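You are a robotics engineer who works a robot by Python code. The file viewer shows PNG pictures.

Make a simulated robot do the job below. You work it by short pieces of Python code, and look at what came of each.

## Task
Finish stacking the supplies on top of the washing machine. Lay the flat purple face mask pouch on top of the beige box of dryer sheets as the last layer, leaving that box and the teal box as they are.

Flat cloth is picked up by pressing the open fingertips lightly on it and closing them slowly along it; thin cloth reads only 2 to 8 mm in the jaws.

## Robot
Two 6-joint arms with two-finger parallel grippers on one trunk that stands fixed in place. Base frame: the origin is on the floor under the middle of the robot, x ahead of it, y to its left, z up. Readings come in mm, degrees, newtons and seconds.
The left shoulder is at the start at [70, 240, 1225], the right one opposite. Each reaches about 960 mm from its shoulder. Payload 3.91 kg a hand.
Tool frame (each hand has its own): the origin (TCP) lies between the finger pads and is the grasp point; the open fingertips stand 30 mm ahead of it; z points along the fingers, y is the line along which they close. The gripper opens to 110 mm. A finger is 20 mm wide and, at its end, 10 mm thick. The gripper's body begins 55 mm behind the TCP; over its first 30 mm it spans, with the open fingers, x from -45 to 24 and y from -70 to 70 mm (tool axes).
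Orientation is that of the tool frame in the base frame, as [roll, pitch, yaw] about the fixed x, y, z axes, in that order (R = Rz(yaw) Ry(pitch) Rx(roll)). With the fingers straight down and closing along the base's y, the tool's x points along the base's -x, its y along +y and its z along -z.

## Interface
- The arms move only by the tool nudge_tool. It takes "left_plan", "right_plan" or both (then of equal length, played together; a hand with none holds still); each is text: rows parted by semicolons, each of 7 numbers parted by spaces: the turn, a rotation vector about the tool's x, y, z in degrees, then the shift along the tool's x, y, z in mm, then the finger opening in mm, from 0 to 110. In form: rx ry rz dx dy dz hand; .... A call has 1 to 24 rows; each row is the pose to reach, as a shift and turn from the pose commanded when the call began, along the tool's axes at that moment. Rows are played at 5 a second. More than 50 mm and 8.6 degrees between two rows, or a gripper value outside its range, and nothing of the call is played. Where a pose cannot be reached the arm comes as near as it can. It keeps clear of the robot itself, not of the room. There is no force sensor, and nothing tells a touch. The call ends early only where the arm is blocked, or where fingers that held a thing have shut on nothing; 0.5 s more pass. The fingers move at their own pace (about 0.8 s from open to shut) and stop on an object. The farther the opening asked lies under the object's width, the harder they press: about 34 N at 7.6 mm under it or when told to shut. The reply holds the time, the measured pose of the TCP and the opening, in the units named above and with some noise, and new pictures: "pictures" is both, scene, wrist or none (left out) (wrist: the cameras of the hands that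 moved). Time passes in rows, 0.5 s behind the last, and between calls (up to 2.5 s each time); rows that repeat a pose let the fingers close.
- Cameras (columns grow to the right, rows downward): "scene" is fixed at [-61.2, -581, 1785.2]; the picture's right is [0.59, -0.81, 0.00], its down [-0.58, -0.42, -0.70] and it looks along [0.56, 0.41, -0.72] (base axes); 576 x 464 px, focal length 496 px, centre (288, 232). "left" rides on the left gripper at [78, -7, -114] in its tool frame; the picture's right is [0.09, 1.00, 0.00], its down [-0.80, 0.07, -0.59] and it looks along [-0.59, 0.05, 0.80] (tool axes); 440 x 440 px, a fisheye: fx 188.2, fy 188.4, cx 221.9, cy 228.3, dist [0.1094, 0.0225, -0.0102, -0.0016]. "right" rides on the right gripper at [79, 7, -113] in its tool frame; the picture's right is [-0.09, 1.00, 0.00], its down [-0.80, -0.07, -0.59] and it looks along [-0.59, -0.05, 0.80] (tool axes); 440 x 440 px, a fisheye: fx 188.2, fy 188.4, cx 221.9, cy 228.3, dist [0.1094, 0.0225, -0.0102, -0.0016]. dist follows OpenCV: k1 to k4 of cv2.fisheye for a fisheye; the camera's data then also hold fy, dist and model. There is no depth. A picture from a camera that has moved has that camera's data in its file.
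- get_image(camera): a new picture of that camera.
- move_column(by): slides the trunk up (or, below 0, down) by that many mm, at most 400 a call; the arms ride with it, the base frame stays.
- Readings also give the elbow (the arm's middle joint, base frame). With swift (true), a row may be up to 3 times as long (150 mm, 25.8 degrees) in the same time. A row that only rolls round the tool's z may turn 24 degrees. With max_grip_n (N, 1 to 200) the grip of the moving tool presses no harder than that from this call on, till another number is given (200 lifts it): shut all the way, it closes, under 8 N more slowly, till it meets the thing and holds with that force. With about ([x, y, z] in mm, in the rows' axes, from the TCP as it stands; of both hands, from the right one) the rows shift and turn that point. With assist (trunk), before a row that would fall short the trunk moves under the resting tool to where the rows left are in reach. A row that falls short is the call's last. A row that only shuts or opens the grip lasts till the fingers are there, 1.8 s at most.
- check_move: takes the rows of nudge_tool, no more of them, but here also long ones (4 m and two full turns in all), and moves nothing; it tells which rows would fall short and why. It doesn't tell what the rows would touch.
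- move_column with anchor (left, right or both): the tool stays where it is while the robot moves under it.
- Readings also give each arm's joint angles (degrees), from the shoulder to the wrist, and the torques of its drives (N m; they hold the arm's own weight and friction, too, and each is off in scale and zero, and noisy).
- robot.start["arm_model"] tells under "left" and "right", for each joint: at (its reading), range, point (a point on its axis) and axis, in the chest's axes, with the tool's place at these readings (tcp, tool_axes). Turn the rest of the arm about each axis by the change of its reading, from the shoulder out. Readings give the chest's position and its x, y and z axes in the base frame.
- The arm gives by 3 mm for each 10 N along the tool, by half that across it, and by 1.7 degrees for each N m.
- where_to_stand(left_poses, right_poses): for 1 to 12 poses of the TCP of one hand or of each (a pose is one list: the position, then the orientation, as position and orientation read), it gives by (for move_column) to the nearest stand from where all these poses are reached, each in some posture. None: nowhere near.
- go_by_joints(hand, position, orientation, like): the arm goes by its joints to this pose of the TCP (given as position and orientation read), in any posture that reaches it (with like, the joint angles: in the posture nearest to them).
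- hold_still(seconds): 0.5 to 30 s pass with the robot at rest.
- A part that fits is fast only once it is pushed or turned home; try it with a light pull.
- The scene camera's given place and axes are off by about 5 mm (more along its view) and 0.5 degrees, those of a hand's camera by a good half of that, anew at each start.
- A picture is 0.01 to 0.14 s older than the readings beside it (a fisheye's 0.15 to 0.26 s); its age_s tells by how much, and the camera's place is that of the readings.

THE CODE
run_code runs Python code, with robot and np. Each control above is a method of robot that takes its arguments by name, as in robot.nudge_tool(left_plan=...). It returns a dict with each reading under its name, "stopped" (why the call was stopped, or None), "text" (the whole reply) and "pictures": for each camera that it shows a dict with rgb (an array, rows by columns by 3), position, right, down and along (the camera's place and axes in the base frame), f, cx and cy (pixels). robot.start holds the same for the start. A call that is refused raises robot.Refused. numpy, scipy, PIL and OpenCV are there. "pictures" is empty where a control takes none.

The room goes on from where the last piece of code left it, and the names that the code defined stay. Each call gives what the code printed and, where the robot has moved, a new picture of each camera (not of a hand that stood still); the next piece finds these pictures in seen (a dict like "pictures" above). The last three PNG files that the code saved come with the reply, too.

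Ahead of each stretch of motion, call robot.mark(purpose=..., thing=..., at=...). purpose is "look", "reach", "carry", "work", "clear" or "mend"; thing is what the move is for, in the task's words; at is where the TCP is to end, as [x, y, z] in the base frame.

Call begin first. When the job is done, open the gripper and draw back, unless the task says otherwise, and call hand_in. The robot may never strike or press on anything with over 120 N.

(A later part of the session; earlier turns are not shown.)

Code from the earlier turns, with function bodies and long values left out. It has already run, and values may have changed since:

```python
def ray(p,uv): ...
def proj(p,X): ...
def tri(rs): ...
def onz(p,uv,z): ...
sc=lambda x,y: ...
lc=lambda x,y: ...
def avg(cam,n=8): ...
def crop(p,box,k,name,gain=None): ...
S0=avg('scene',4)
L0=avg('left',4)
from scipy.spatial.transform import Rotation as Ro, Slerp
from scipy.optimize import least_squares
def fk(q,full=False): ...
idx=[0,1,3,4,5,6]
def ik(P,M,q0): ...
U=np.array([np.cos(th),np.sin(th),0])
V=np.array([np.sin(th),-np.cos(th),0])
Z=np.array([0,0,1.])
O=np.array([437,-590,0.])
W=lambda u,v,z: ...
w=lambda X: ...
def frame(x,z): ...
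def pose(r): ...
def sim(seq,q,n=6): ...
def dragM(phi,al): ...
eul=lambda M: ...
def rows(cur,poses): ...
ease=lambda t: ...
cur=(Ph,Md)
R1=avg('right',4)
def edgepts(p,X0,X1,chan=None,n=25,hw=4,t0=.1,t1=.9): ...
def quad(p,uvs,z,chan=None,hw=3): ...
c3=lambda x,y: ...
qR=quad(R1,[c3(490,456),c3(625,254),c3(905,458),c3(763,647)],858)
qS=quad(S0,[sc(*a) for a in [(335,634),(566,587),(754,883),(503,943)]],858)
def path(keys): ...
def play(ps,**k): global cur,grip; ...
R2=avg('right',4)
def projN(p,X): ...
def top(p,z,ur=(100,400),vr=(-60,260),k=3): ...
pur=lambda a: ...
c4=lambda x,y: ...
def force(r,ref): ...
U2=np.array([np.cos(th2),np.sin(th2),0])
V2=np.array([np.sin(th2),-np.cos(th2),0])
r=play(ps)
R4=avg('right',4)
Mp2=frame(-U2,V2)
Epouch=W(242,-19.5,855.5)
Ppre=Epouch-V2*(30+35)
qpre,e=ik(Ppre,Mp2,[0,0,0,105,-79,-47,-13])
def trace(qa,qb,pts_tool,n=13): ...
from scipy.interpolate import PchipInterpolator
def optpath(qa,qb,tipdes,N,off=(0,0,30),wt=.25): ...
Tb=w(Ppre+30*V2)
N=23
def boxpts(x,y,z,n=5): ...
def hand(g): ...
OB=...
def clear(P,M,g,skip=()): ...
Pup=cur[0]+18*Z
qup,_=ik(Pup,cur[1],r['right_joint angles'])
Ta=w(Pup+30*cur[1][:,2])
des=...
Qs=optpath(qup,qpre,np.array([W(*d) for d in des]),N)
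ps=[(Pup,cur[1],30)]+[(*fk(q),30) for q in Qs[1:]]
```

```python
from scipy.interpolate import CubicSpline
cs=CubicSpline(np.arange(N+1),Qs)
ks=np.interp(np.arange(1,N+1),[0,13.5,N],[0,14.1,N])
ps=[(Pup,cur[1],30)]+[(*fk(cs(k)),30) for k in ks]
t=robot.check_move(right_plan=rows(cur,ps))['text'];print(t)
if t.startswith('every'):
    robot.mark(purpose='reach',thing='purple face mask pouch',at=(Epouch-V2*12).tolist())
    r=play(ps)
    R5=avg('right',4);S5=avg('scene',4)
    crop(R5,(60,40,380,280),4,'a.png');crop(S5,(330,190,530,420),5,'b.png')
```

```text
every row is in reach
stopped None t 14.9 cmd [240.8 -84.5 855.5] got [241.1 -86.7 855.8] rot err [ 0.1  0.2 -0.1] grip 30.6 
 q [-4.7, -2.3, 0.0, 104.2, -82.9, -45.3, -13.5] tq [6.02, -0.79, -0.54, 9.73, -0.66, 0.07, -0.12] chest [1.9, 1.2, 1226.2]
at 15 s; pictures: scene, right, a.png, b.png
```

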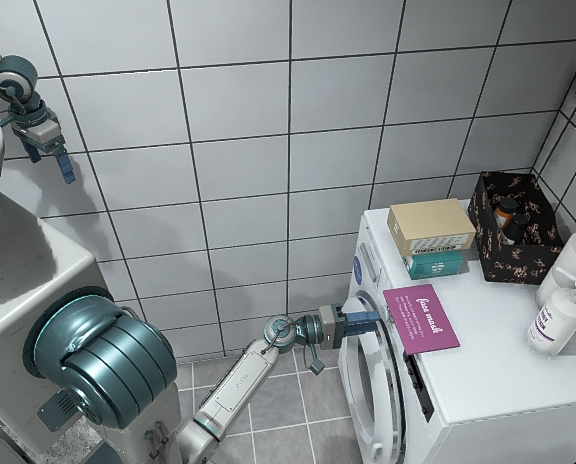

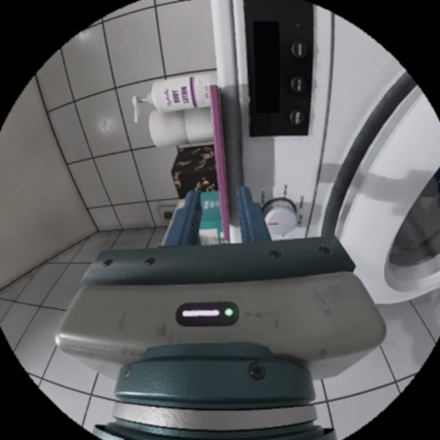

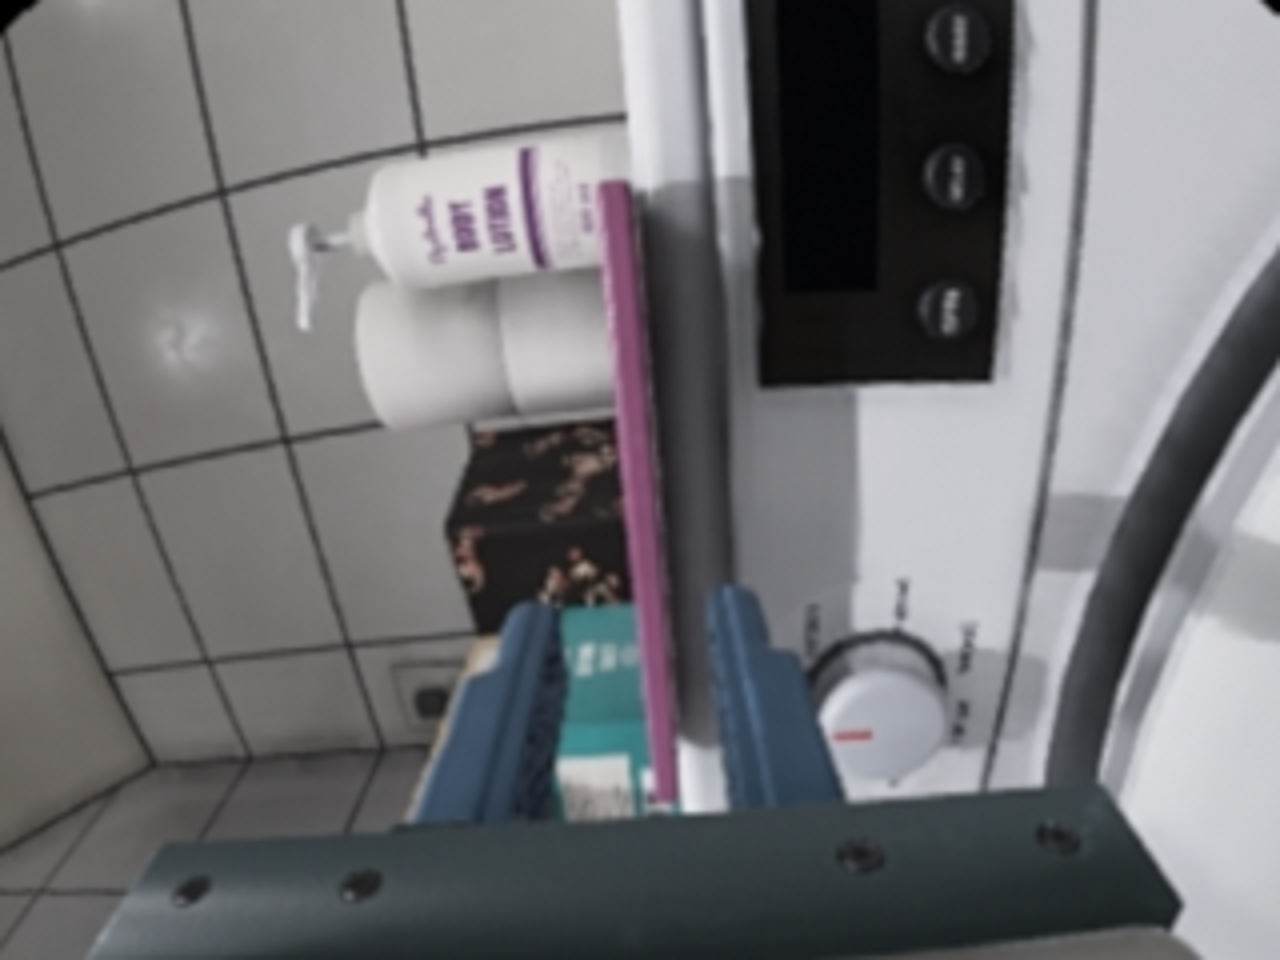

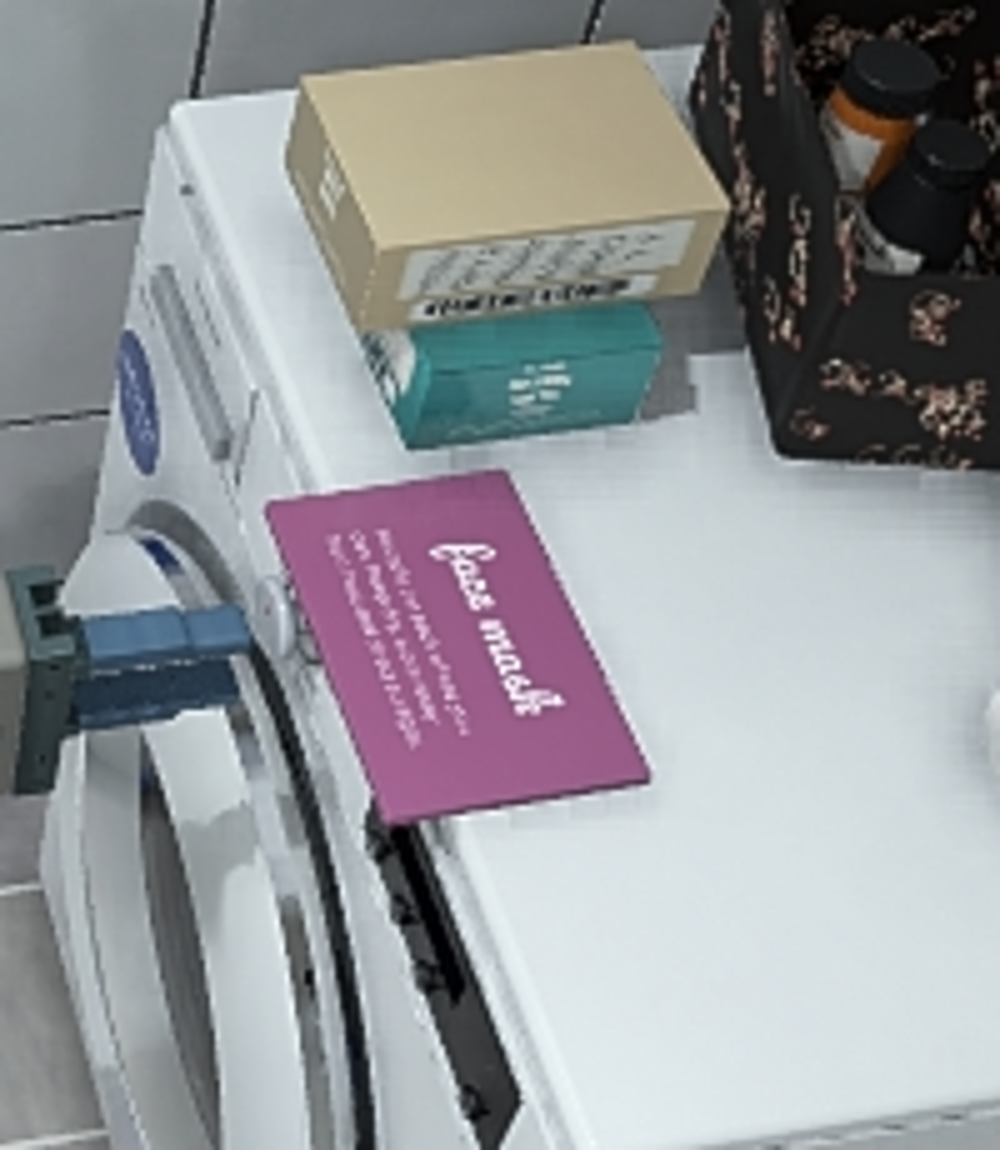

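```python
r5=r
c5=lambda x,y:(60+x/4-.5,40+y/4-.5);s5=lambda x,y:(330+x/5-.5,190+y/5-.5)
cams=dict(S=(S0,0),L=(L0,1),R1=(R1,2),R2=(R2,2),R4=(R4,2),R5=(R5,2))
obs={'tbf':dict(S=sc(257,600),L=lc(192,418),R1=c3(422,471),R2=c4(177,652),R4=c4(284,418)),
'ttf':dict(R1=c3(362,464),R2=c4(66,696),R4=c4(167,379),S=sc(270,519)),
'ttb':dict(R1=c3(523,233),R2=c4(234,352),S=sc(513,491)),
'tbb':dict(R1=c3(553,284),R2=c4(327,394),R4=c4(493,115),S=sc(490,570)),
'bbf':dict(S=sc(207,482),L=lc(165,522),R1=c3(292,481),R4=c4(38,430)),
'bbb':dict(R1=c3(516,147),R2=c4(218,206),S=sc(548,440)),
'b1':dict(S=sc(230,398),L=lc(82,615),R1=c3(187,478)),
'b2':dict(S=sc(150,227),L=lc(295,762)),'b3':dict(S=sc(483,192),L=lc(255,858)),
'b4':dict(S=sc(580,355),L=lc(62,730),R1=c3(466,48)),
'A0':dict(S=qS[0],R1=qR[0],R2=c4(252,638)),'B0':dict(S=qS[1],R1=c3(625,254),R2=c4(422,343)),'C0':dict(S=sc(754,880),R1=qR[2],R2=c4(826,643)),'D0':dict(S=sc(504,938),R1=qR[3]),
'A':dict(R4=c4(222,657),S=s5(266,503),R5=c5(655,803)),'B':dict(R4=c4(405,333),S=s5(505,470)),'C':dict(R4=c4(849,657),S=s5(651,775)),'D':dict(S=s5(387,818),R5=c5(599,183))}
def adj(p,d):
    B=np.array([p['right'],p['down'],p['along']]).T;q=dict(p);q['position']=p['position']+B@d[:3]
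    B=B@Ro.from_rotvec(d[3:],degrees=True).as_matrix();q['right'],q['down'],q['along']=B.T;return q
def ba():
    names=list(obs);cn=list(cams)
    X0=np.array([tri([ray(cams[c][0],uv) for c,uv in obs[n].items()])[0] for n in names])
    P5,M5=pose(r5)
    def un(x): return x[:18].reshape(3,6),x[18:18+6*len(cn)].reshape(-1,6),dict(zip(names,x[18+6*len(cn):].reshape(-1,3)))
    def f(x):
        D,E,X=un(x);cc={c:adj(cams[c][0],D[cams[c][1]]+E[i]) for i,c in enumerate(cn)}
        o=[(D/np.array([[5,5,8,.5,.5,.5],[3,3,4,.35,.35,.35],[3,3,4,.35,.35,.35]])).ravel(),(E/np.array([.5,.5,.5,.1,.1,.1])).ravel()]
        for n in names:
            for c,uv in obs[n].items(): o.append((proj(cc[c],X[n])-uv)/.5)
        o.append((proj(cc['R5'],P5+M5@np.array([10,0,30]))-c5(631.5,596))/np.array([.5,1.5]))
        o.append([(X[n][2]-858)/1.5 for n in ('A0','B0','C0','D0','A','B','C','D')])
        o.append([(X[n][2]-X['b1'][2])/.3 for n in ('b2','b3','b4')]+[(X[n][2]-X['bbf'][2])/.3 for n in ('bbb','ttf','ttb')])
        o.append((X['b1']+X['b3']-X['b2']-X['b4'])/.5);o.append((X['A']+X['C']-X['B']-X['D'])/.5)
        return np.concatenate(o)
    z=least_squares(f,np.r_[np.zeros(18+6*len(cn)),X0.ravel()],loss='soft_l1');print('rms',np.sqrt(np.mean(z.fun**2)))
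    return un(z.x)
D,E,X=ba();print(np.round(D,2).tolist())
for n in X: print(n,w(X[n]))
R5a=adj(R5,D[2])
def onplane(p,uv,P,n):
    o,d=ray(p,uv);return o+d*((P-o)@n)/(d@n)
for uv in [(599,183),(631,181),(655,803),(675,802),(632,560),(660,560)]: print(w(onplane(R5a,c5(*uv),X['A'],V2)))
R1a=adj(R1,D[2]);R4a=adj(R4,D[2])
for z in (852,845,835): print(z,w(onz(R1a,c3(480,632),z)),w(onz(R1a,c3(612,728),z)),w(onz(R4a,c4(262,566),z)))
```

```text
rms 0.7145079375368849
[[2.9, -0.6, -3.94, -0.07, 0.36, -0.03], [0.52, -0.23, -1.09, -0.02, 0.02, -0.11], [2.55, 7.39, -4.25, -0.16, 0.06, -0.02]]
tbf [343.5  52.6 853.2]
ttf [343.6  52.6 911.6]
ttb [346.4 168.  911.7]
tbb [347.8 168.3 850.4]
bbf [371.3  24.5 911.7]
bbb [374.8 194.9 911.8]
b1 [370.   25.  972.1]
b2 [483.5  21.9 972.1]
b3 [486.9 191.1 972.1]
b4 [373.4 194.2 972.1]
A0 [318.5  81.1 856.1]
B0 [328.2 201.  857.8]
C0 [159.  216.2 858.7]
D0 [147.8  97.3 858.1]
A [320.  -24.9 857.7]
B [323.3  94.2 858.1]
C [153.8 100.3 857. ]
D [150.4 -18.9 856.5]
[150.5 -21.7 856. ]
[150.7 -21.7 849.3]
[319.8 -24.9 857.7]
[319.9 -24.9 851.3]
[238.4 -23.4 857.2]
[238.9 -23.4 850. ]
852 [268.2   4.  852. ] [179.    8.5 852. ] [325.4   7.1 852. ]
845 [269.3   1.2 845. ] [178.    5.8 845. ] [328.4   4.3 845. ]
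835 [270.9  -2.8 835. ] [176.5   2.  835. ] [332.6   0.4 835. ]
at 15 s; pictures: none, as the robot has not moved
```

```python
Pg=W(239,-32.5,853.4)
print(clear(Pg,Mp2,30,skip=('pouch',)))
r=play(path([(Pg-8*V2,Mp2,26,3),(Pg,Mp2,22,2)]))
R6=avg('right',4);S6=avg('scene',4);r6=r
crop(R6,(150,130,300,260),7,'a.png');crop(S6,(350,270,470,370),9,'b.png')
```

```text
('washer', 12)
stopped None t 16.2 cmd [239.  -32.5 853.4] got [238.7 -33.3 853.6] rot err [-0.3  0.2 -0.2] grip 22.3 
 q [0.3, 3.9, 0.0, 99.0, -76.8, -46.5, -13.3] tq [8.06, 0.78, -0.08, 9.04, -0.68, 0.17, -0.1] chest [2.0, 0.9, 1226.2]
at 16 s; pictures: scene, right, a.png, b.png
```

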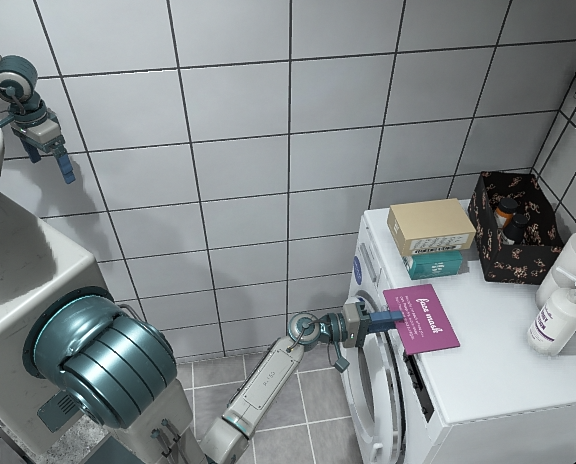

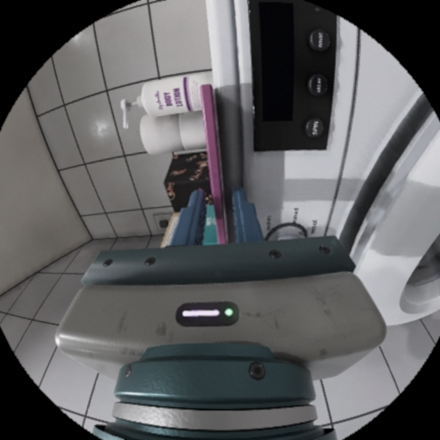

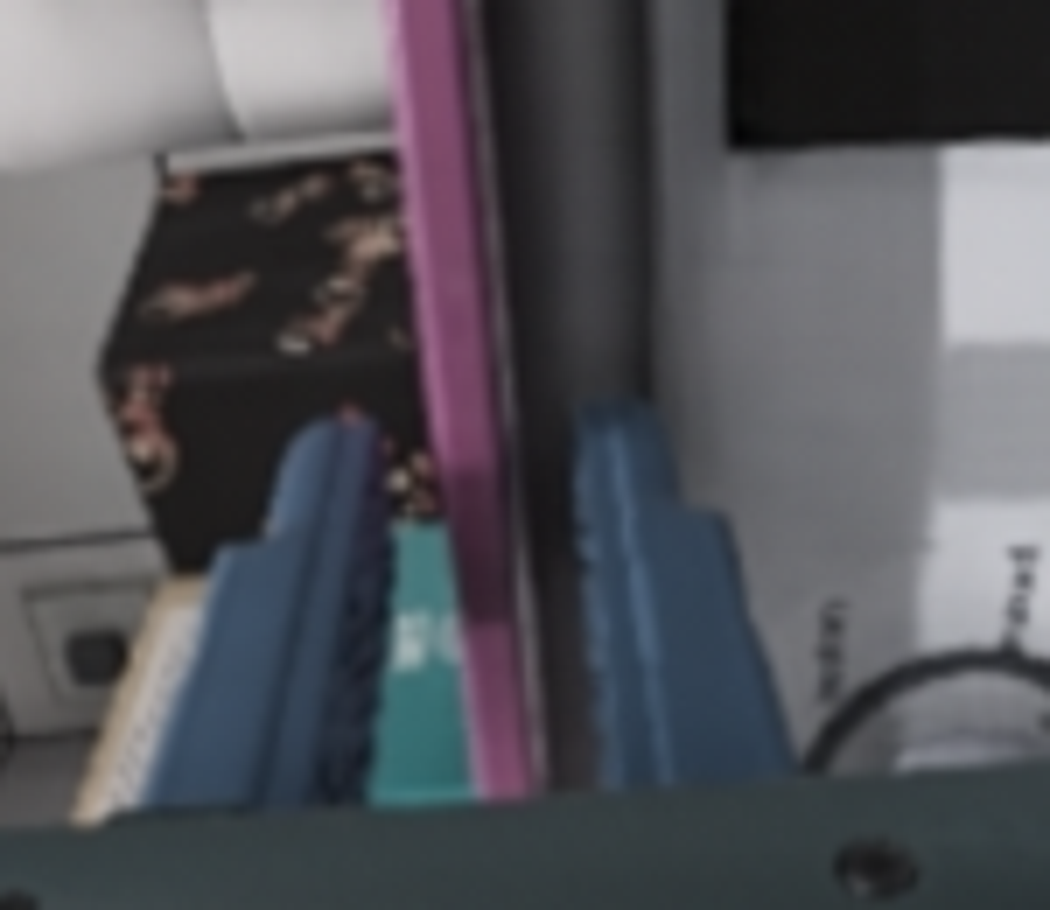

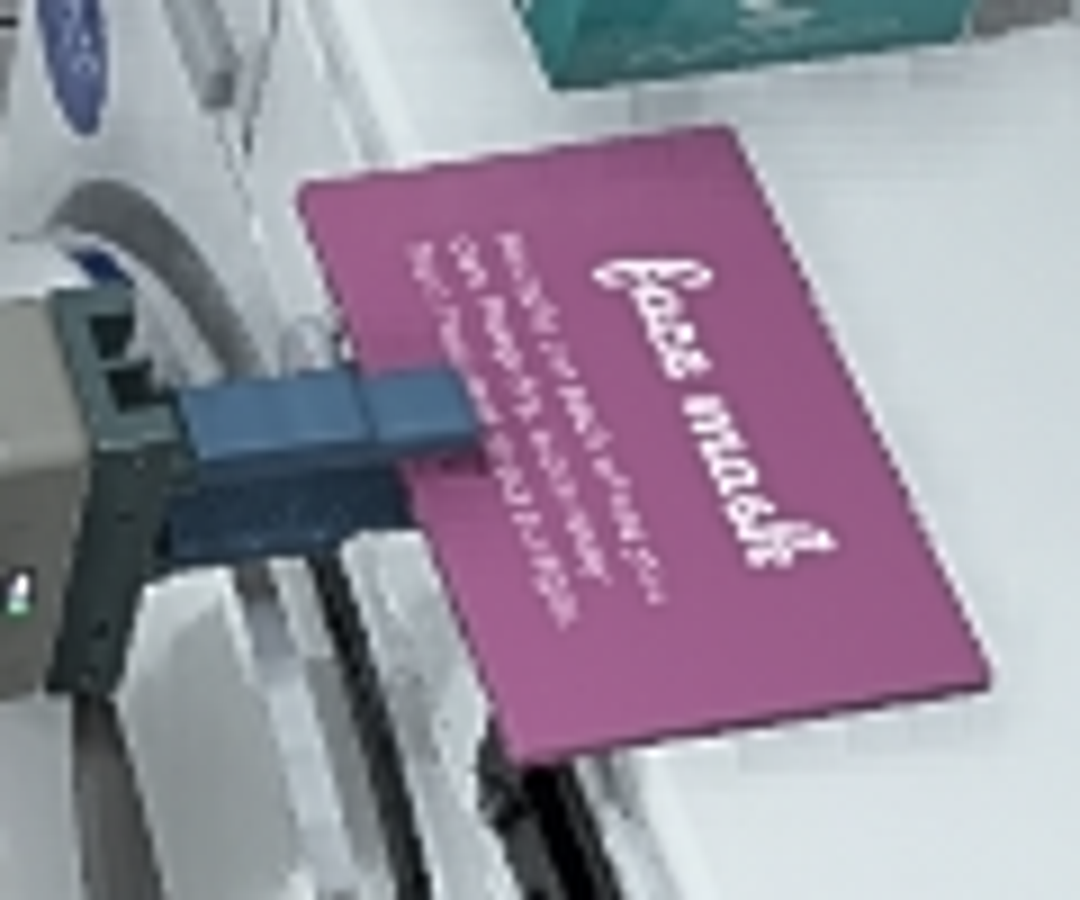

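```python
r=play([(Pg+.6*Z,Mp2,0)]*5,max_grip_n=22)
if 2<r['right_grip_width']<9:
    robot.mark(purpose='carry',thing='purple face mask pouch',at=W(336,109,976).tolist())
    r=play(path([(Pg+8*Z,Mp2,0,1),(Pg+45*Z,Mp2,0,2)]))
R7=avg('right',4);S7=avg('scene',4);r7=r
crop(R7,(110,60,300,260),6,'a.png');crop(S7,(350,190,490,370),7,'b.png')
```

```text
stopped None t 18.1 cmd [239.  -32.5 854. ] got [238.7 -32.5 854.4] rot err [ 0.1  0.1 -0. ] grip 7.0 
 q [0.3, 4.0, 0.0, 98.9, -77.3, -46.4, -12.5] tq [7.79, 0.88, -0.31, 9.87, -0.81, 0.21, -0.16] chest [2.0, 0.9, 1226.2]
stopped None t 19.3 cmd [239.  -32.5 898.4] got [241.5 -33.1 896.5] rot err [-0.   0.1 -0. ] grip 7.0 
 q [1.5, 4.1, 0.0, 104.6, -70.9, -48.2, -21.7] tq [7.87, 0.98, 0.17, 10.15, -0.91, 0.31, -0.09] chest [2.1, 0.8, 1226.2]
at 19 s; pictures: scene, right, a.png, b.png
```

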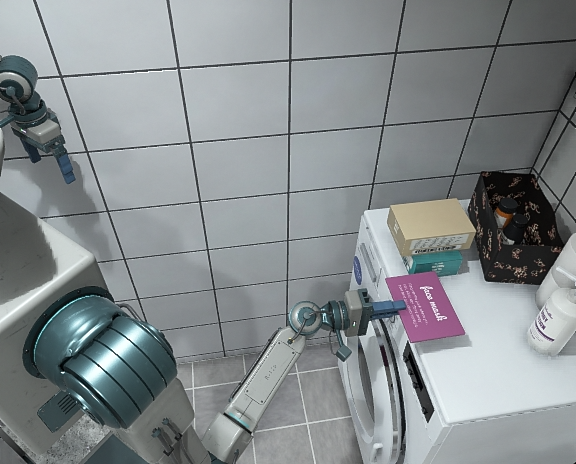

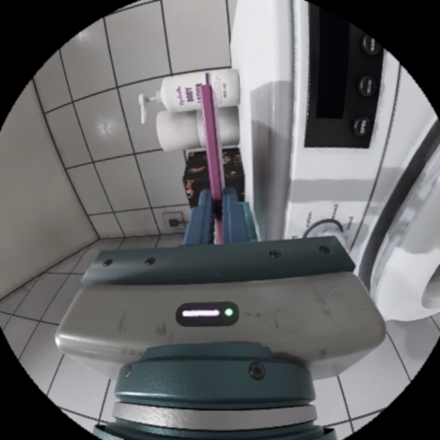

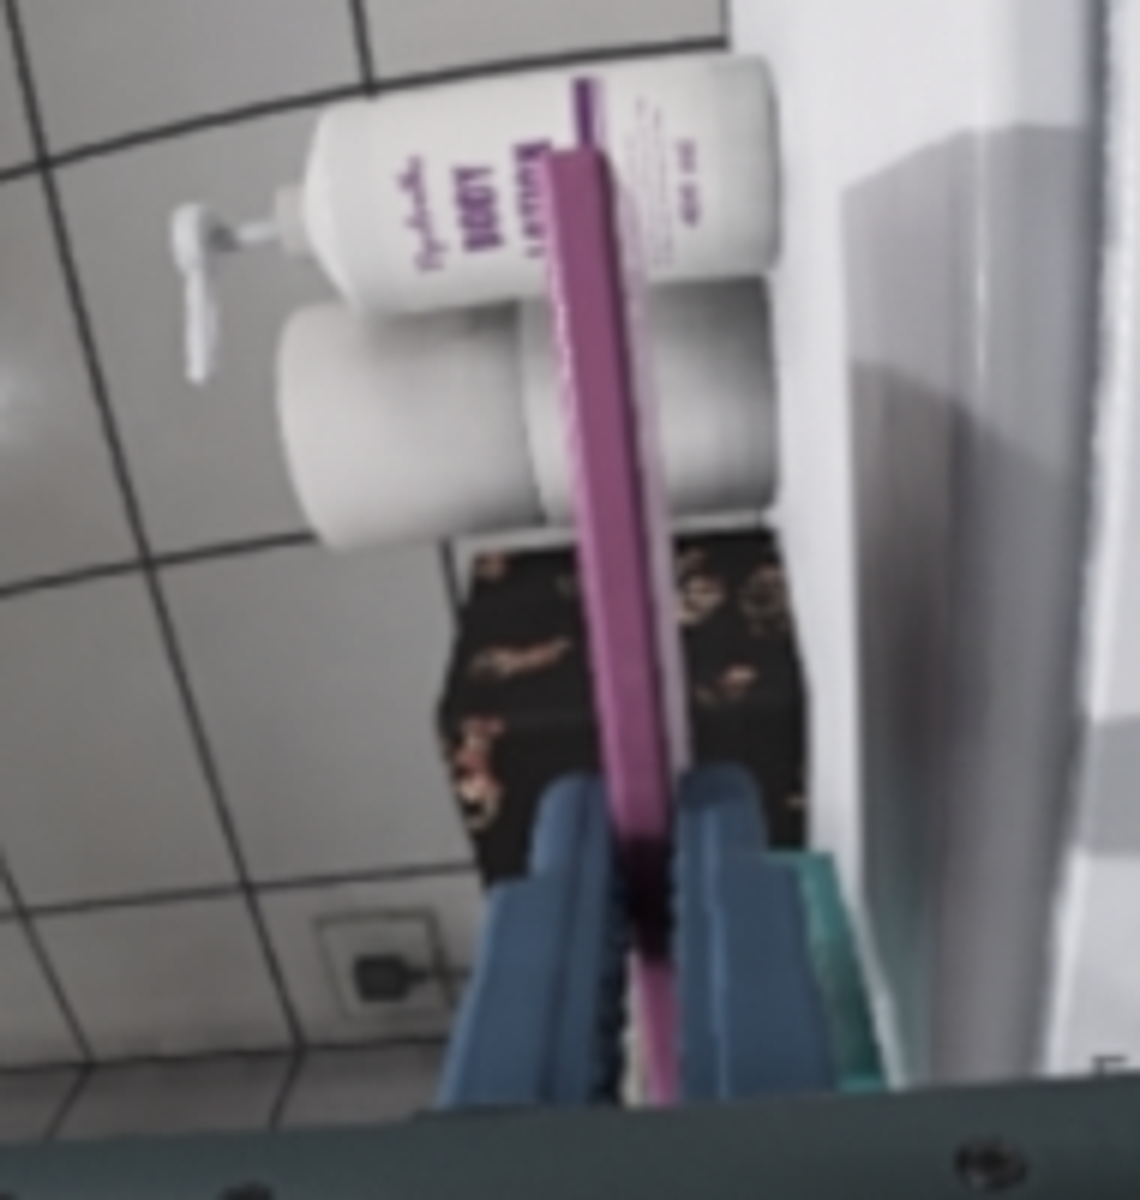

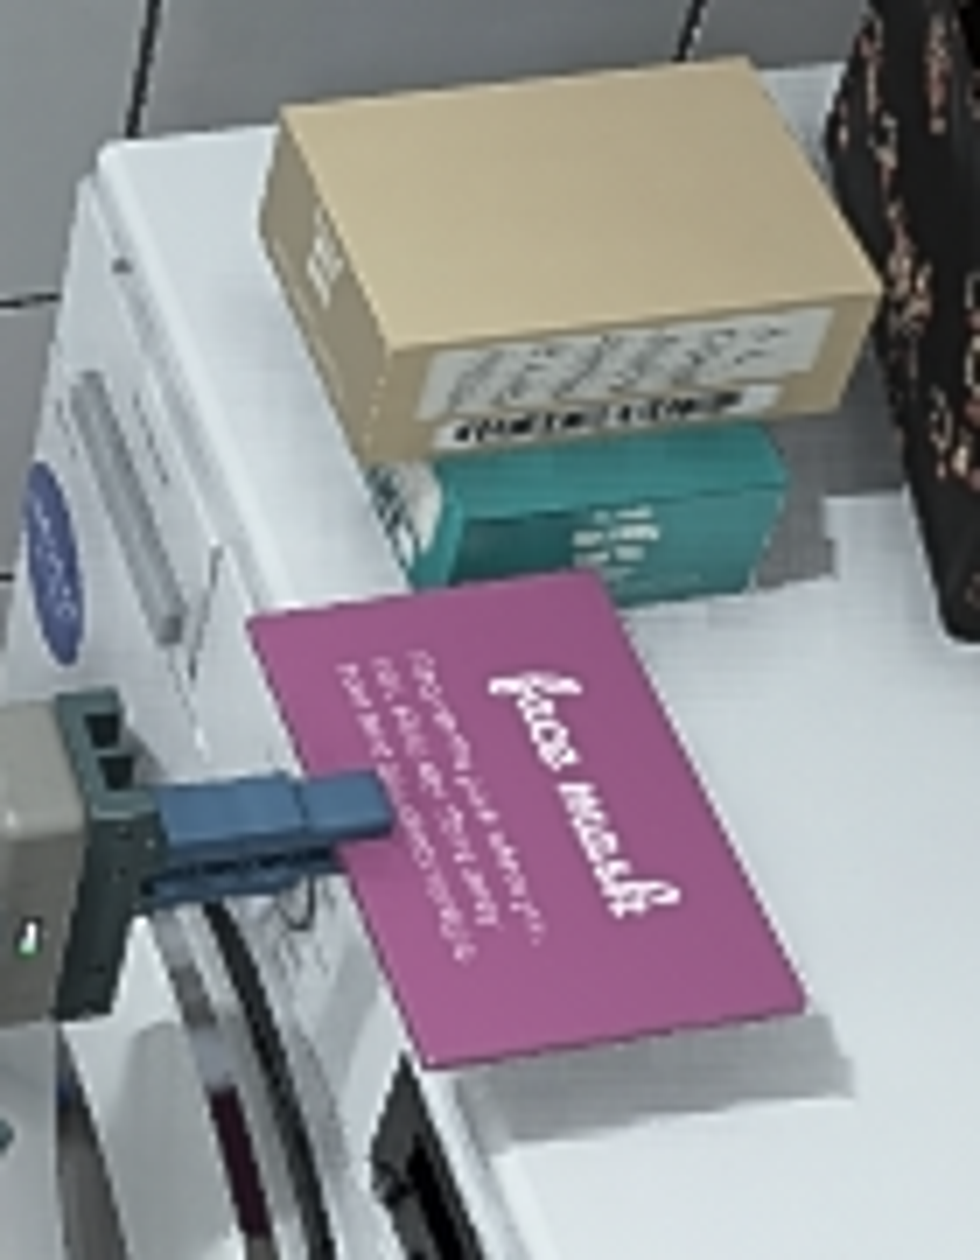

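```python
Sa=adj(S0,D[0])
print('nozzle',w(tri([ray(Sa,(557,268)),ray(R5a,c5(305,328))])[0]),'basket top',w(tri([ray(Sa,(450+295/6,160+510/6)),ray(R5a,c5(447,525))])[0]))
OB.pop('pouch',None)
PO=boxpts((-84,90),(-4,4),(10,134),13)
def clearP(P,M):
    X=P+PO@M.T;X=np.stack([(X-O)@U,(X-O)@V,X[:,2]],1);o={}
    for k,b in OB.items():
        b=np.array(b);o[k]=np.linalg.norm(np.maximum(0,np.maximum(b[:,0]-X,X-b[:,1])),axis=1).min()
    k=min(o,key=o.get);return k,round(o[k])
th3=np.radians(44.9);U3=np.array([np.cos(th3),np.sin(th3),0]);V3=np.array([np.sin(th3),-np.cos(th3),0])
Mpl2=frame(V3,U3);Phov=W(330,108,1002)
qa,_=ik(*cur,r['right_joint angles']);qb,_=ik(Phov,Mpl2,[31,32,0,64,-68,58,10])
N=20
des=PchipInterpolator([0,.2,.45,.75,1],[w(cur[0]),(236,-25,975),(240,10,1040),(280,75,1040),w(Phov)])(np.linspace(0,1,N+1))
Qs=optpath(qa,qb,np.array([W(*d) for d in des]),N,off=(0,0,0))
ps=[(*fk(q),0) for q in Qs[1:]]
for q,a,b in zip(Qs[1:],[cur]+ps[:-1],ps):
    print(q[idx],'%.1f'%np.degrees(Ro.from_matrix(a[1].T@b[1]).magnitude()),w(b[0]).round(),'tilt %.0f'%np.degrees(np.arccos(min(1,-b[1][2,1]))),clear(b[0],b[1],7),clearP(b[0],b[1]),w(fk(q,1)[2][3]).round())
try: print(robot.check_move(right_plan=rows(cur,ps))['text'])
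except Exception as e: print(e)
```

```text
nozzle [ 184.6  256.9 1051.6] basket top [310.5 221.5 982. ]
[  0.5   7.2 107.2 -68.3 -44.1 -20.9] 5.7 [237. -30. 919.] tilt 3 ('washer', 55) ('teal', 17) [ -40. -453.  819.]
[ -0.4  10.3 109.4 -66.1 -40.2 -19.8] 5.7 [236. -29. 939.] tilt 6 ('knob', 70) ('beige', 27) [ -60. -442.  822.]
[ -1.1  13.6 111.2 -64.  -36.5 -18.3] 5.5 [236. -27. 958.] tilt 9 ('washer', 77) ('beige', 19) [ -80. -429.  827.]
[ -1.6  17.3 112.4 -61.9 -32.9 -16.4] 5.3 [235. -24. 975.] tilt 12 ('washer', 75) ('beige', 29) [-100. -413.  834.]
[ -1.7  21.4 113.1 -60.  -29.4 -14.2] 5.2 [235. -20. 992.] tilt 14 ('washer', 77) ('beige', 43) [-119. -393.  843.]
[ -1.5  25.6 113.2 -58.2 -26.  -11.6] 5.0 [ 236.  -14. 1008.] tilt 15 ('washer', 80) ('beige', 58) [-137. -372.  855.]
[ -1.   29.7 112.9 -56.7 -22.4  -8.8] 4.8 [ 238.   -7. 1023.] tilt 17 ('washer', 81) ('beige', 71) [-152. -351.  869.]
[ -0.3  33.5 111.8 -55.5 -18.5  -5.8] 4.6 [ 239.    1. 1034.] tilt 17 ('washer', 84) ('beige', 79) [-165. -331.  883.]
[  0.5  36.7 110.1 -54.7 -14.   -2.9] 4.5 [ 242.   11. 1038.] tilt 17 ('washer', 84) ('beige', 81) [-175. -315.  897.]
[  1.6  39.1 107.7 -54.2  -8.8  -0.1] 4.5 [ 246.   21. 1040.] tilt 16 ('washer', 82) ('beige', 79) [-180. -301.  908.]
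[  3.2  40.8 104.8 -54.2  -3.1   2.5] 4.5 [ 250.   32. 1040.] tilt 15 ('washer', 82) ('beige', 76) [-180. -288.  917.]
[  5.5  41.8 101.5 -54.6   3.3   4.8] 4.5 [ 256.   43. 1040.] tilt 14 ('washer', 83) ('beige', 73) [-176. -276.  923.]
[  8.2  42.2  97.8 -55.3  10.    6.8] 4.5 [ 263.   55. 1040.] tilt 13 ('washer', 84) ('beige', 71) [-167. -265.  927.]
[ 11.3  42.   93.8 -56.2  17.1   8.5] 4.5 [ 271.   65. 1040.] tilt 12 ('washer', 85) ('beige', 68) [-155. -254.  931.]
[ 14.7  41.4  89.7 -57.5  24.3  10. ] 4.5 [ 280.   75. 1040.] tilt 10 ('beige', 80) ('beige', 66) [-140. -244.  933.]
[ 18.2  40.5  85.2 -59.   31.7  11.1] 4.6 [ 289.   83. 1037.] tilt 9 ('beige', 72) ('basket', 60) [-122. -234.  935.]
[ 21.8  39.2  80.3 -60.7  39.   11.8] 4.6 [ 298.   91. 1031.] tilt 7 ('lotion', 57) ('basket', 50) [-103. -225.  938.]
[ 25.5  37.7  75.1 -62.7  46.3  12.2] 4.7 [ 309.   98. 1023.] tilt 5 ('lotion', 45) ('basket', 38) [ -82. -217.  941.]
[ 29.4  36.   69.4 -65.   53.4  12.2] 4.7 [ 319.  104. 1013.] tilt 3 ('lotion', 31) ('basket', 25) [ -59. -208.  946.]
[ 33.3  34.4  63.5 -67.4  60.3  12.1] 4.9 [ 330.  108. 1002.] tilt 0 ('beige', 18) ('basket', 17) [ -36. -200.  954.]
every row is in reach
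at 19 s; pictures: scene
```

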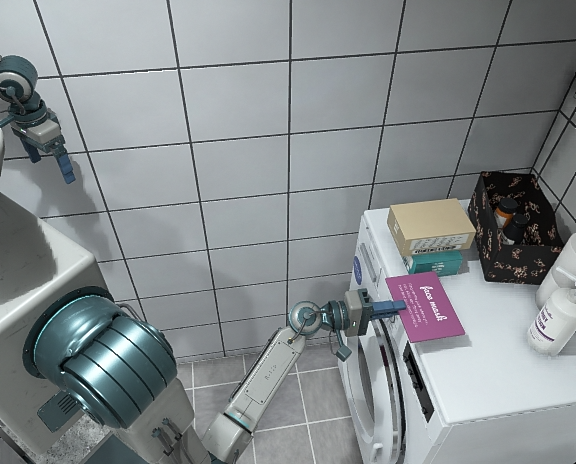

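```python
des=PchipInterpolator([0,.2,.45,.75,1],[w(cur[0]),(222,-27,978),(234,10,1036),(280,75,1036),w(Phov)])(np.linspace(0,1,N+1))
Qs=optpath(qa,qb,np.array([W(*d) for d in des]),N,off=(0,0,0))
cs=CubicSpline(np.arange(N+1),Qs);k0=np.interp(0,Qs[:,5],np.arange(N+1))
ks=np.interp(np.arange(1,19),[0,8.5,15,18],[0,k0,18.3,N])
ps=[(*fk(cs(k)),0) for k in ks]
print([(clear(P,M,7)[1],clearP(P,M)[1]) for P,M,_ in ps])
t=robot.check_move(right_plan=rows(cur,ps))['text'];print(t)
if t.startswith('every') and min(clearP(P,M)[1] for P,M,_ in ps)>15:
    r=play(ps)
    R8=avg('right',4);S8=avg('scene',4);L8=avg('left',4);r8=r
    crop(R8,(60,0,380,280),4,'a.png');crop(S8,(360,170,576,370),5,'b.png');crop(L8,(0,230,90,340),10,'c.png')
```

```text
[(62, 30), (79, 34), (79, 40), (82, 56), (82, 70), (83, 78), (80, 77), (79, 73), (80, 69), (81, 66), (82, 64), (76, 61), (66, 54), (54, 44), (41, 32), (33, 25), (25, 20), (18, 17)]
every row is in reach
stopped None t 23.5 cmd [ 330.  108. 1002.] got [ 329.5  109.4 1002.7] rot err [ 0.  -0.   0.1] grip 7.0 
 q [32.9, 34.7, 0.0, 64.0, -67.1, 60.2, 12.5] tq [16.93, 9.13, 0.05, 8.44, 0.86, -0.18, -0.08] chest [2.2, 0.0, 1226.3]
at 23 s; pictures: scene, right, a.png, b.png, c.png
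```

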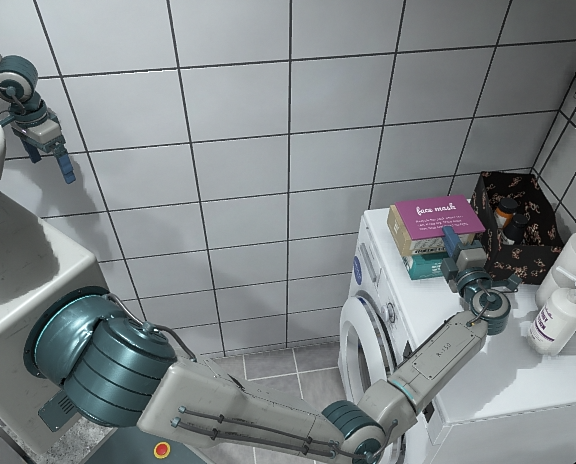

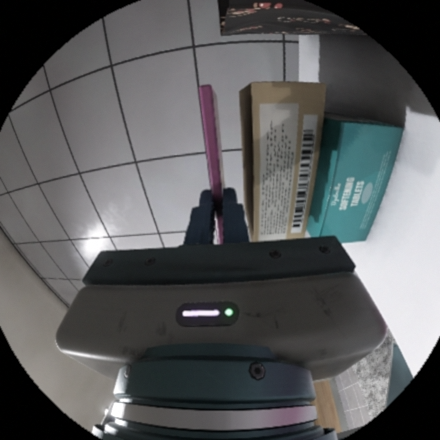

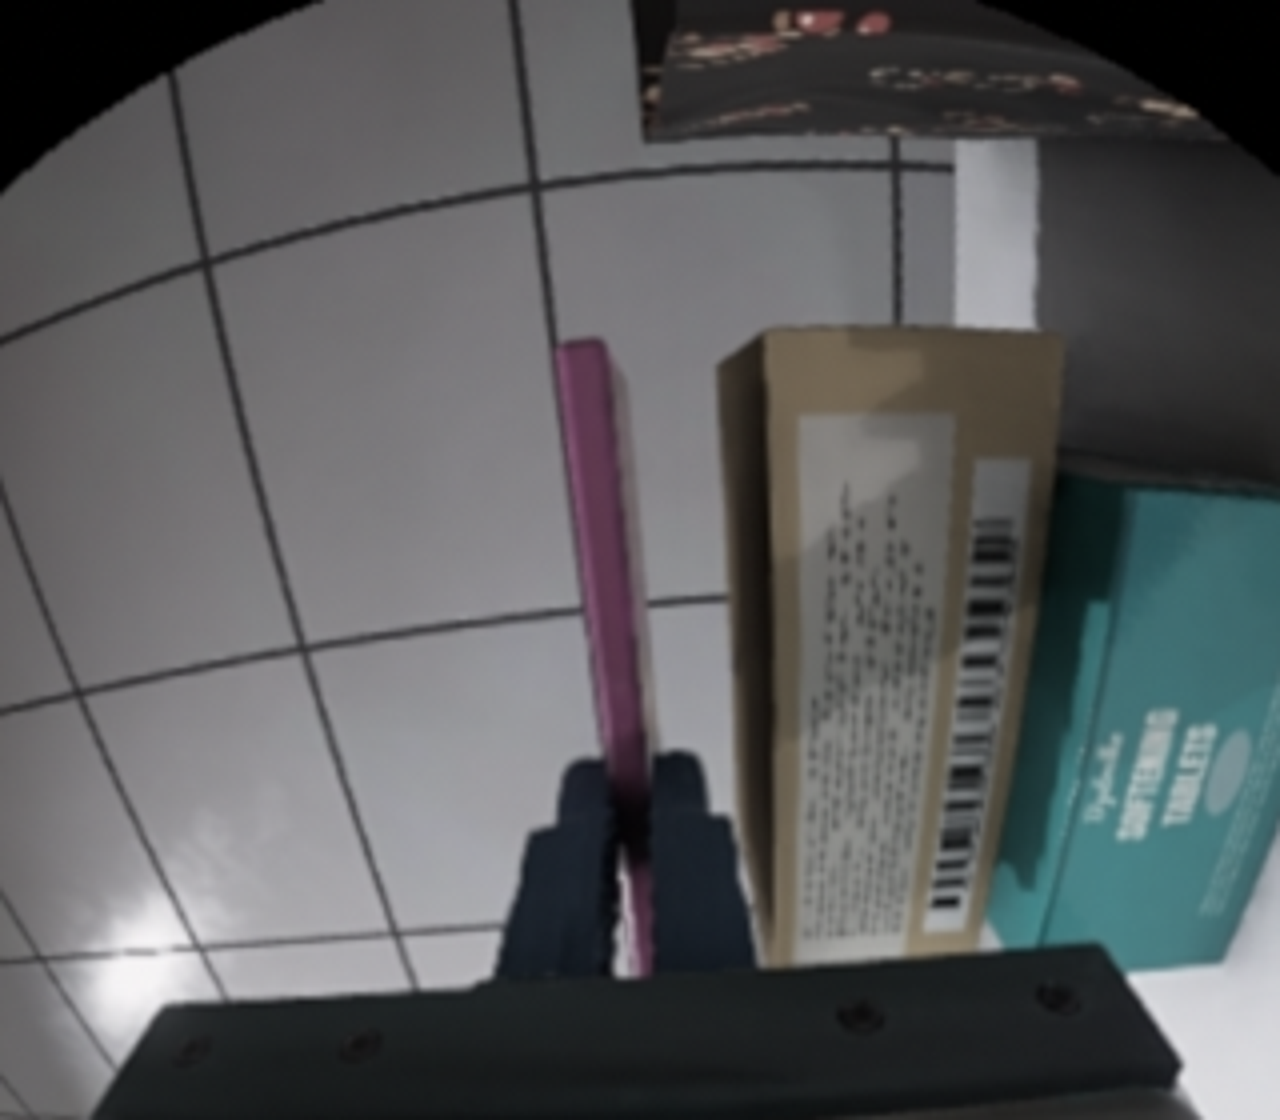

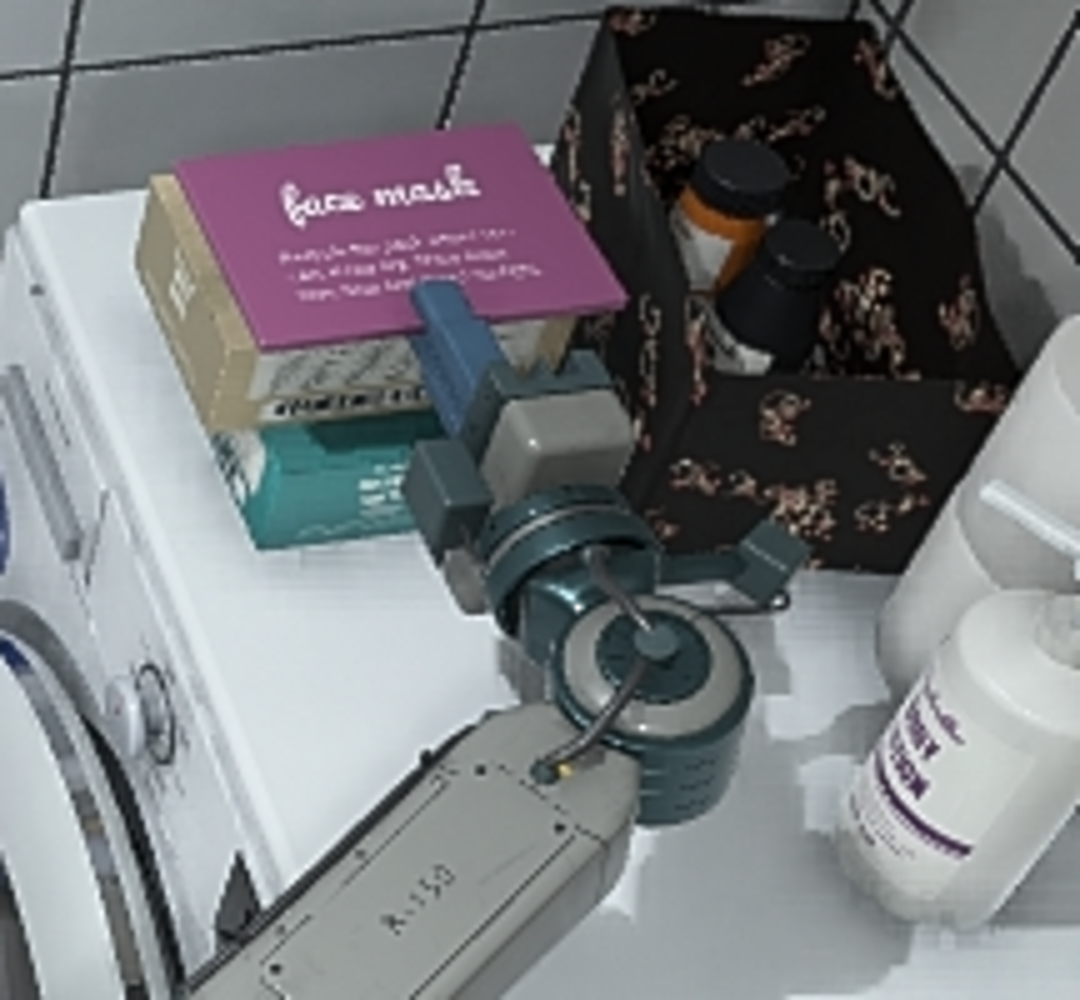

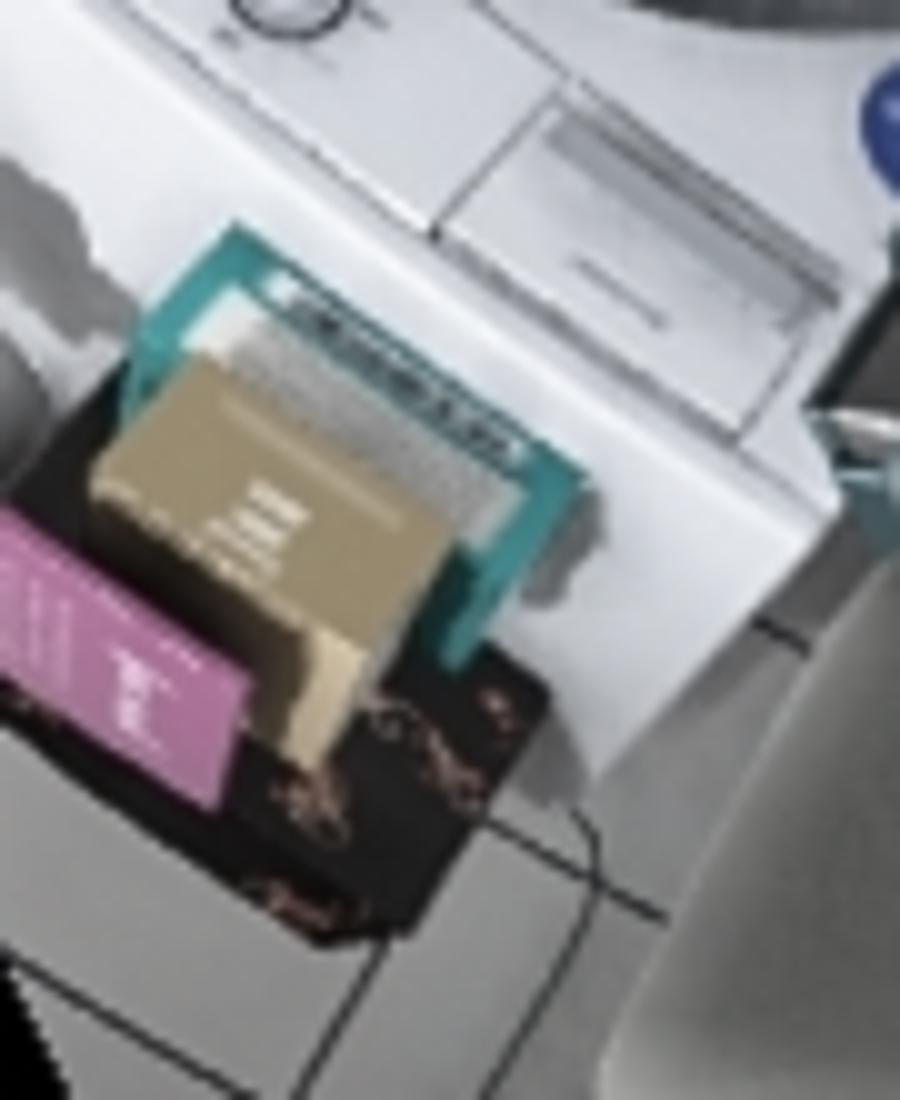

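```python
c8=lambda x,y:(60+x/4-.5,y/4-.5);s8=lambda x,y:(360+x/5-.5,170+y/5-.5);l8=lambda x,y:(x/10-.5,230+y/10-.5)
cams['R8']=(R8,2)
obs['b4']['R8']=c8(765,330);obs['b3']['R8']=c8(718,366);obs['bbb']['R8']=c8(1064,334);obs['tbf']['R8']=c8(1223,962);obs['ttb']['R8']=c8(1124,486)
obs['Dh']=dict(S=s8(627,299),R8=c8(562,343));obs['Bh']=dict(S=s8(179,162),L=l8(250,684));obs['Ch']=dict(S=s8(514,122),L=l8(216,810))
D,E,X=ba();print(np.round(D,2).tolist())
for n in X:
    if n[0] in 'bt' or n[-1]=='h': print(n,w(X[n]))
Sa=adj(S8,D[0]);R8a=adj(R8,D[2])
for a in [(179,162),(514,122),(627,299),(260,346)]: print(w(onz(Sa,s8(*a),1006)))
print('tip top',w(onz(Sa,s8(413,285),1016)),w(onz(Sa,s8(458,280),1016)))
for uv,u in [((562,343),341),((604,341),341),((626,372),461),((765,330),374),((718,366),487),((770,760),372)]: print(w(onplane(R8a,c8(*uv),W(u,0,0),U)))
```

```text
rms 0.7231460467701021
[[4.36, -0.52, 3.56, -0.13, 0.41, 0.03], [0.49, -0.17, -1.02, 0.01, 0.04, -0.04], [3.0, 6.71, -1.74, -0.13, -0.08, -0.02]]
tbf [342.9  52.8 851.5]
ttf [342.7  53.  910.3]
ttb [345.4 167.8 910.4]
tbb [347.1 167.9 849.1]
bbf [370.4  25.  910.5]
bbb [373.7 194.3 910.5]
b1 [369.3  25.6 970.4]
b2 [482.5  22.9 970.4]
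b3 [485.7 191.5 970.3]
b4 [372.5 194.2 970.4]
Dh [ 342.2  193.  1005.4]
Bh [ 456.3   23.5 1003.6]
Ch [ 460.2  187.7 1006. ]
[ 454.9   22.4 1006. ]
[ 460.2  187.4 1006. ]
[ 341.7  191.8 1006. ]
[ 336.6   23.  1006. ]
tip top [ 353.8   95.8 1016. ] [ 354.   116.4 1016. ]
[ 341.   193.  1005.1]
[341.  192.6 998.8]
[461.  191.5 998.8]
[374.  194.5 969.9]
[487.  191.7 969.7]
[372.  103.7 971.6]
at 23 s; pictures: none, as the robot has not moved
```

```python
Pp=W(336.5,110,974.6)
r=play(path([(Pp+7*Z-.5*U,Mpl2,0,2),(Pp,Mpl2,0,3)]));force(r,r8)
R9=avg('right',4);r9=r
crop(R9,(150,60,340,260),6,'a.png')
```

```text
stopped None t 24.8 cmd [336.5 110.  974.6] got [336.4 109.5 974.4] rot err [-0.1 -0.   0.1] grip 7.0 
 q [33.3, 32.8, 0.0, 60.0, -66.8, 61.0, 8.2] tq [16.37, 8.19, 0.03, 8.74, 1.01, -0.14, -0.15] chest [2.2, 0.0, 1226.3]
dtq [-0.56, -0.94, 0.3, 0.15, 0.04, -0.07] Jz [0.71, 0.15, 0.41, 0.19, -0.03, -0.0] F on hand uvz [-0.8  1.4  0.5]
at 25 s; pictures: scene, right, a.png
```

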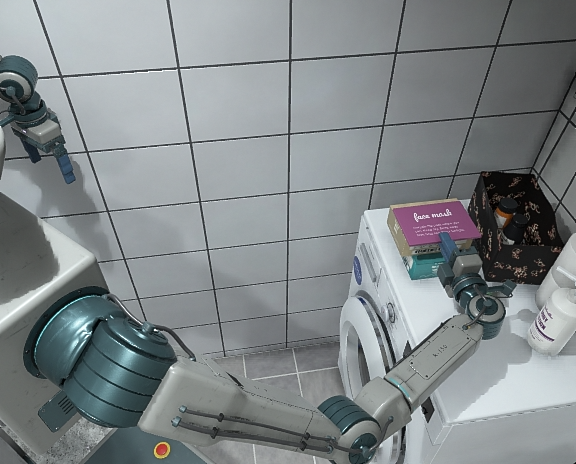

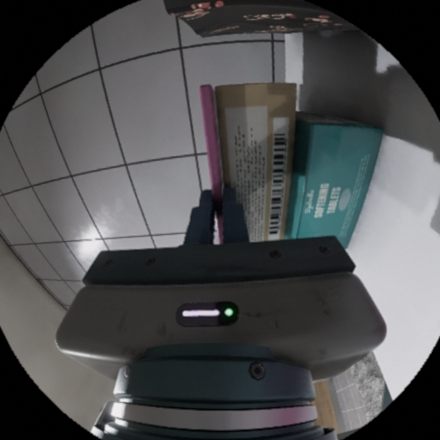

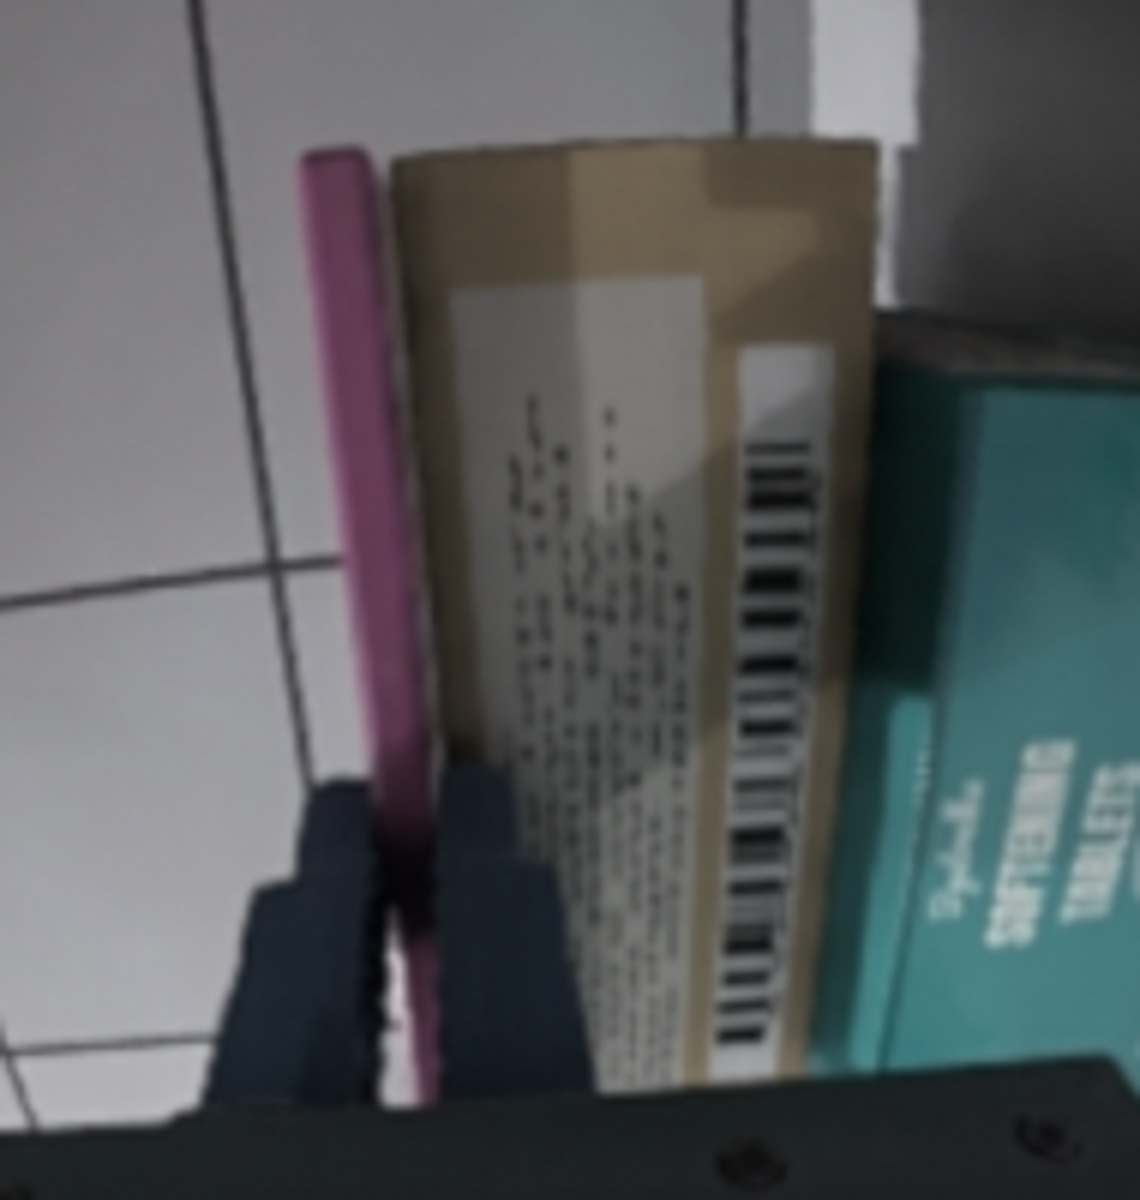

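```python
Pb=Pp-27*U3
robot.mark(purpose='clear',thing='purple face mask pouch',at=Pb.tolist())
r=play([(Pp,Mpl2,20)]+[(Pp-d*U3,Mpl2,20) for d in (7,19,27)])
R10=avg('right',4);S10=avg('scene',4);r10=r
crop(R10,(150,60,340,260),6,'a.png');crop(S10,(375,185,495,295),9,'b.png')
```

```text
stopped None t 26.5 cmd [309.5 110.4 974.6] got [310.2 110.5 974.4] rot err [-0.1  0.1  0.1] grip 19.7 
 q [30.9, 35.5, 0.0, 61.6, -63.7, 61.2, 7.9] tq [15.85, 8.97, -0.06, 8.46, 1.03, -0.09, -0.14] chest [2.1, 0.0, 1226.3]
at 27 s; pictures: scene, right, a.png, b.png
```

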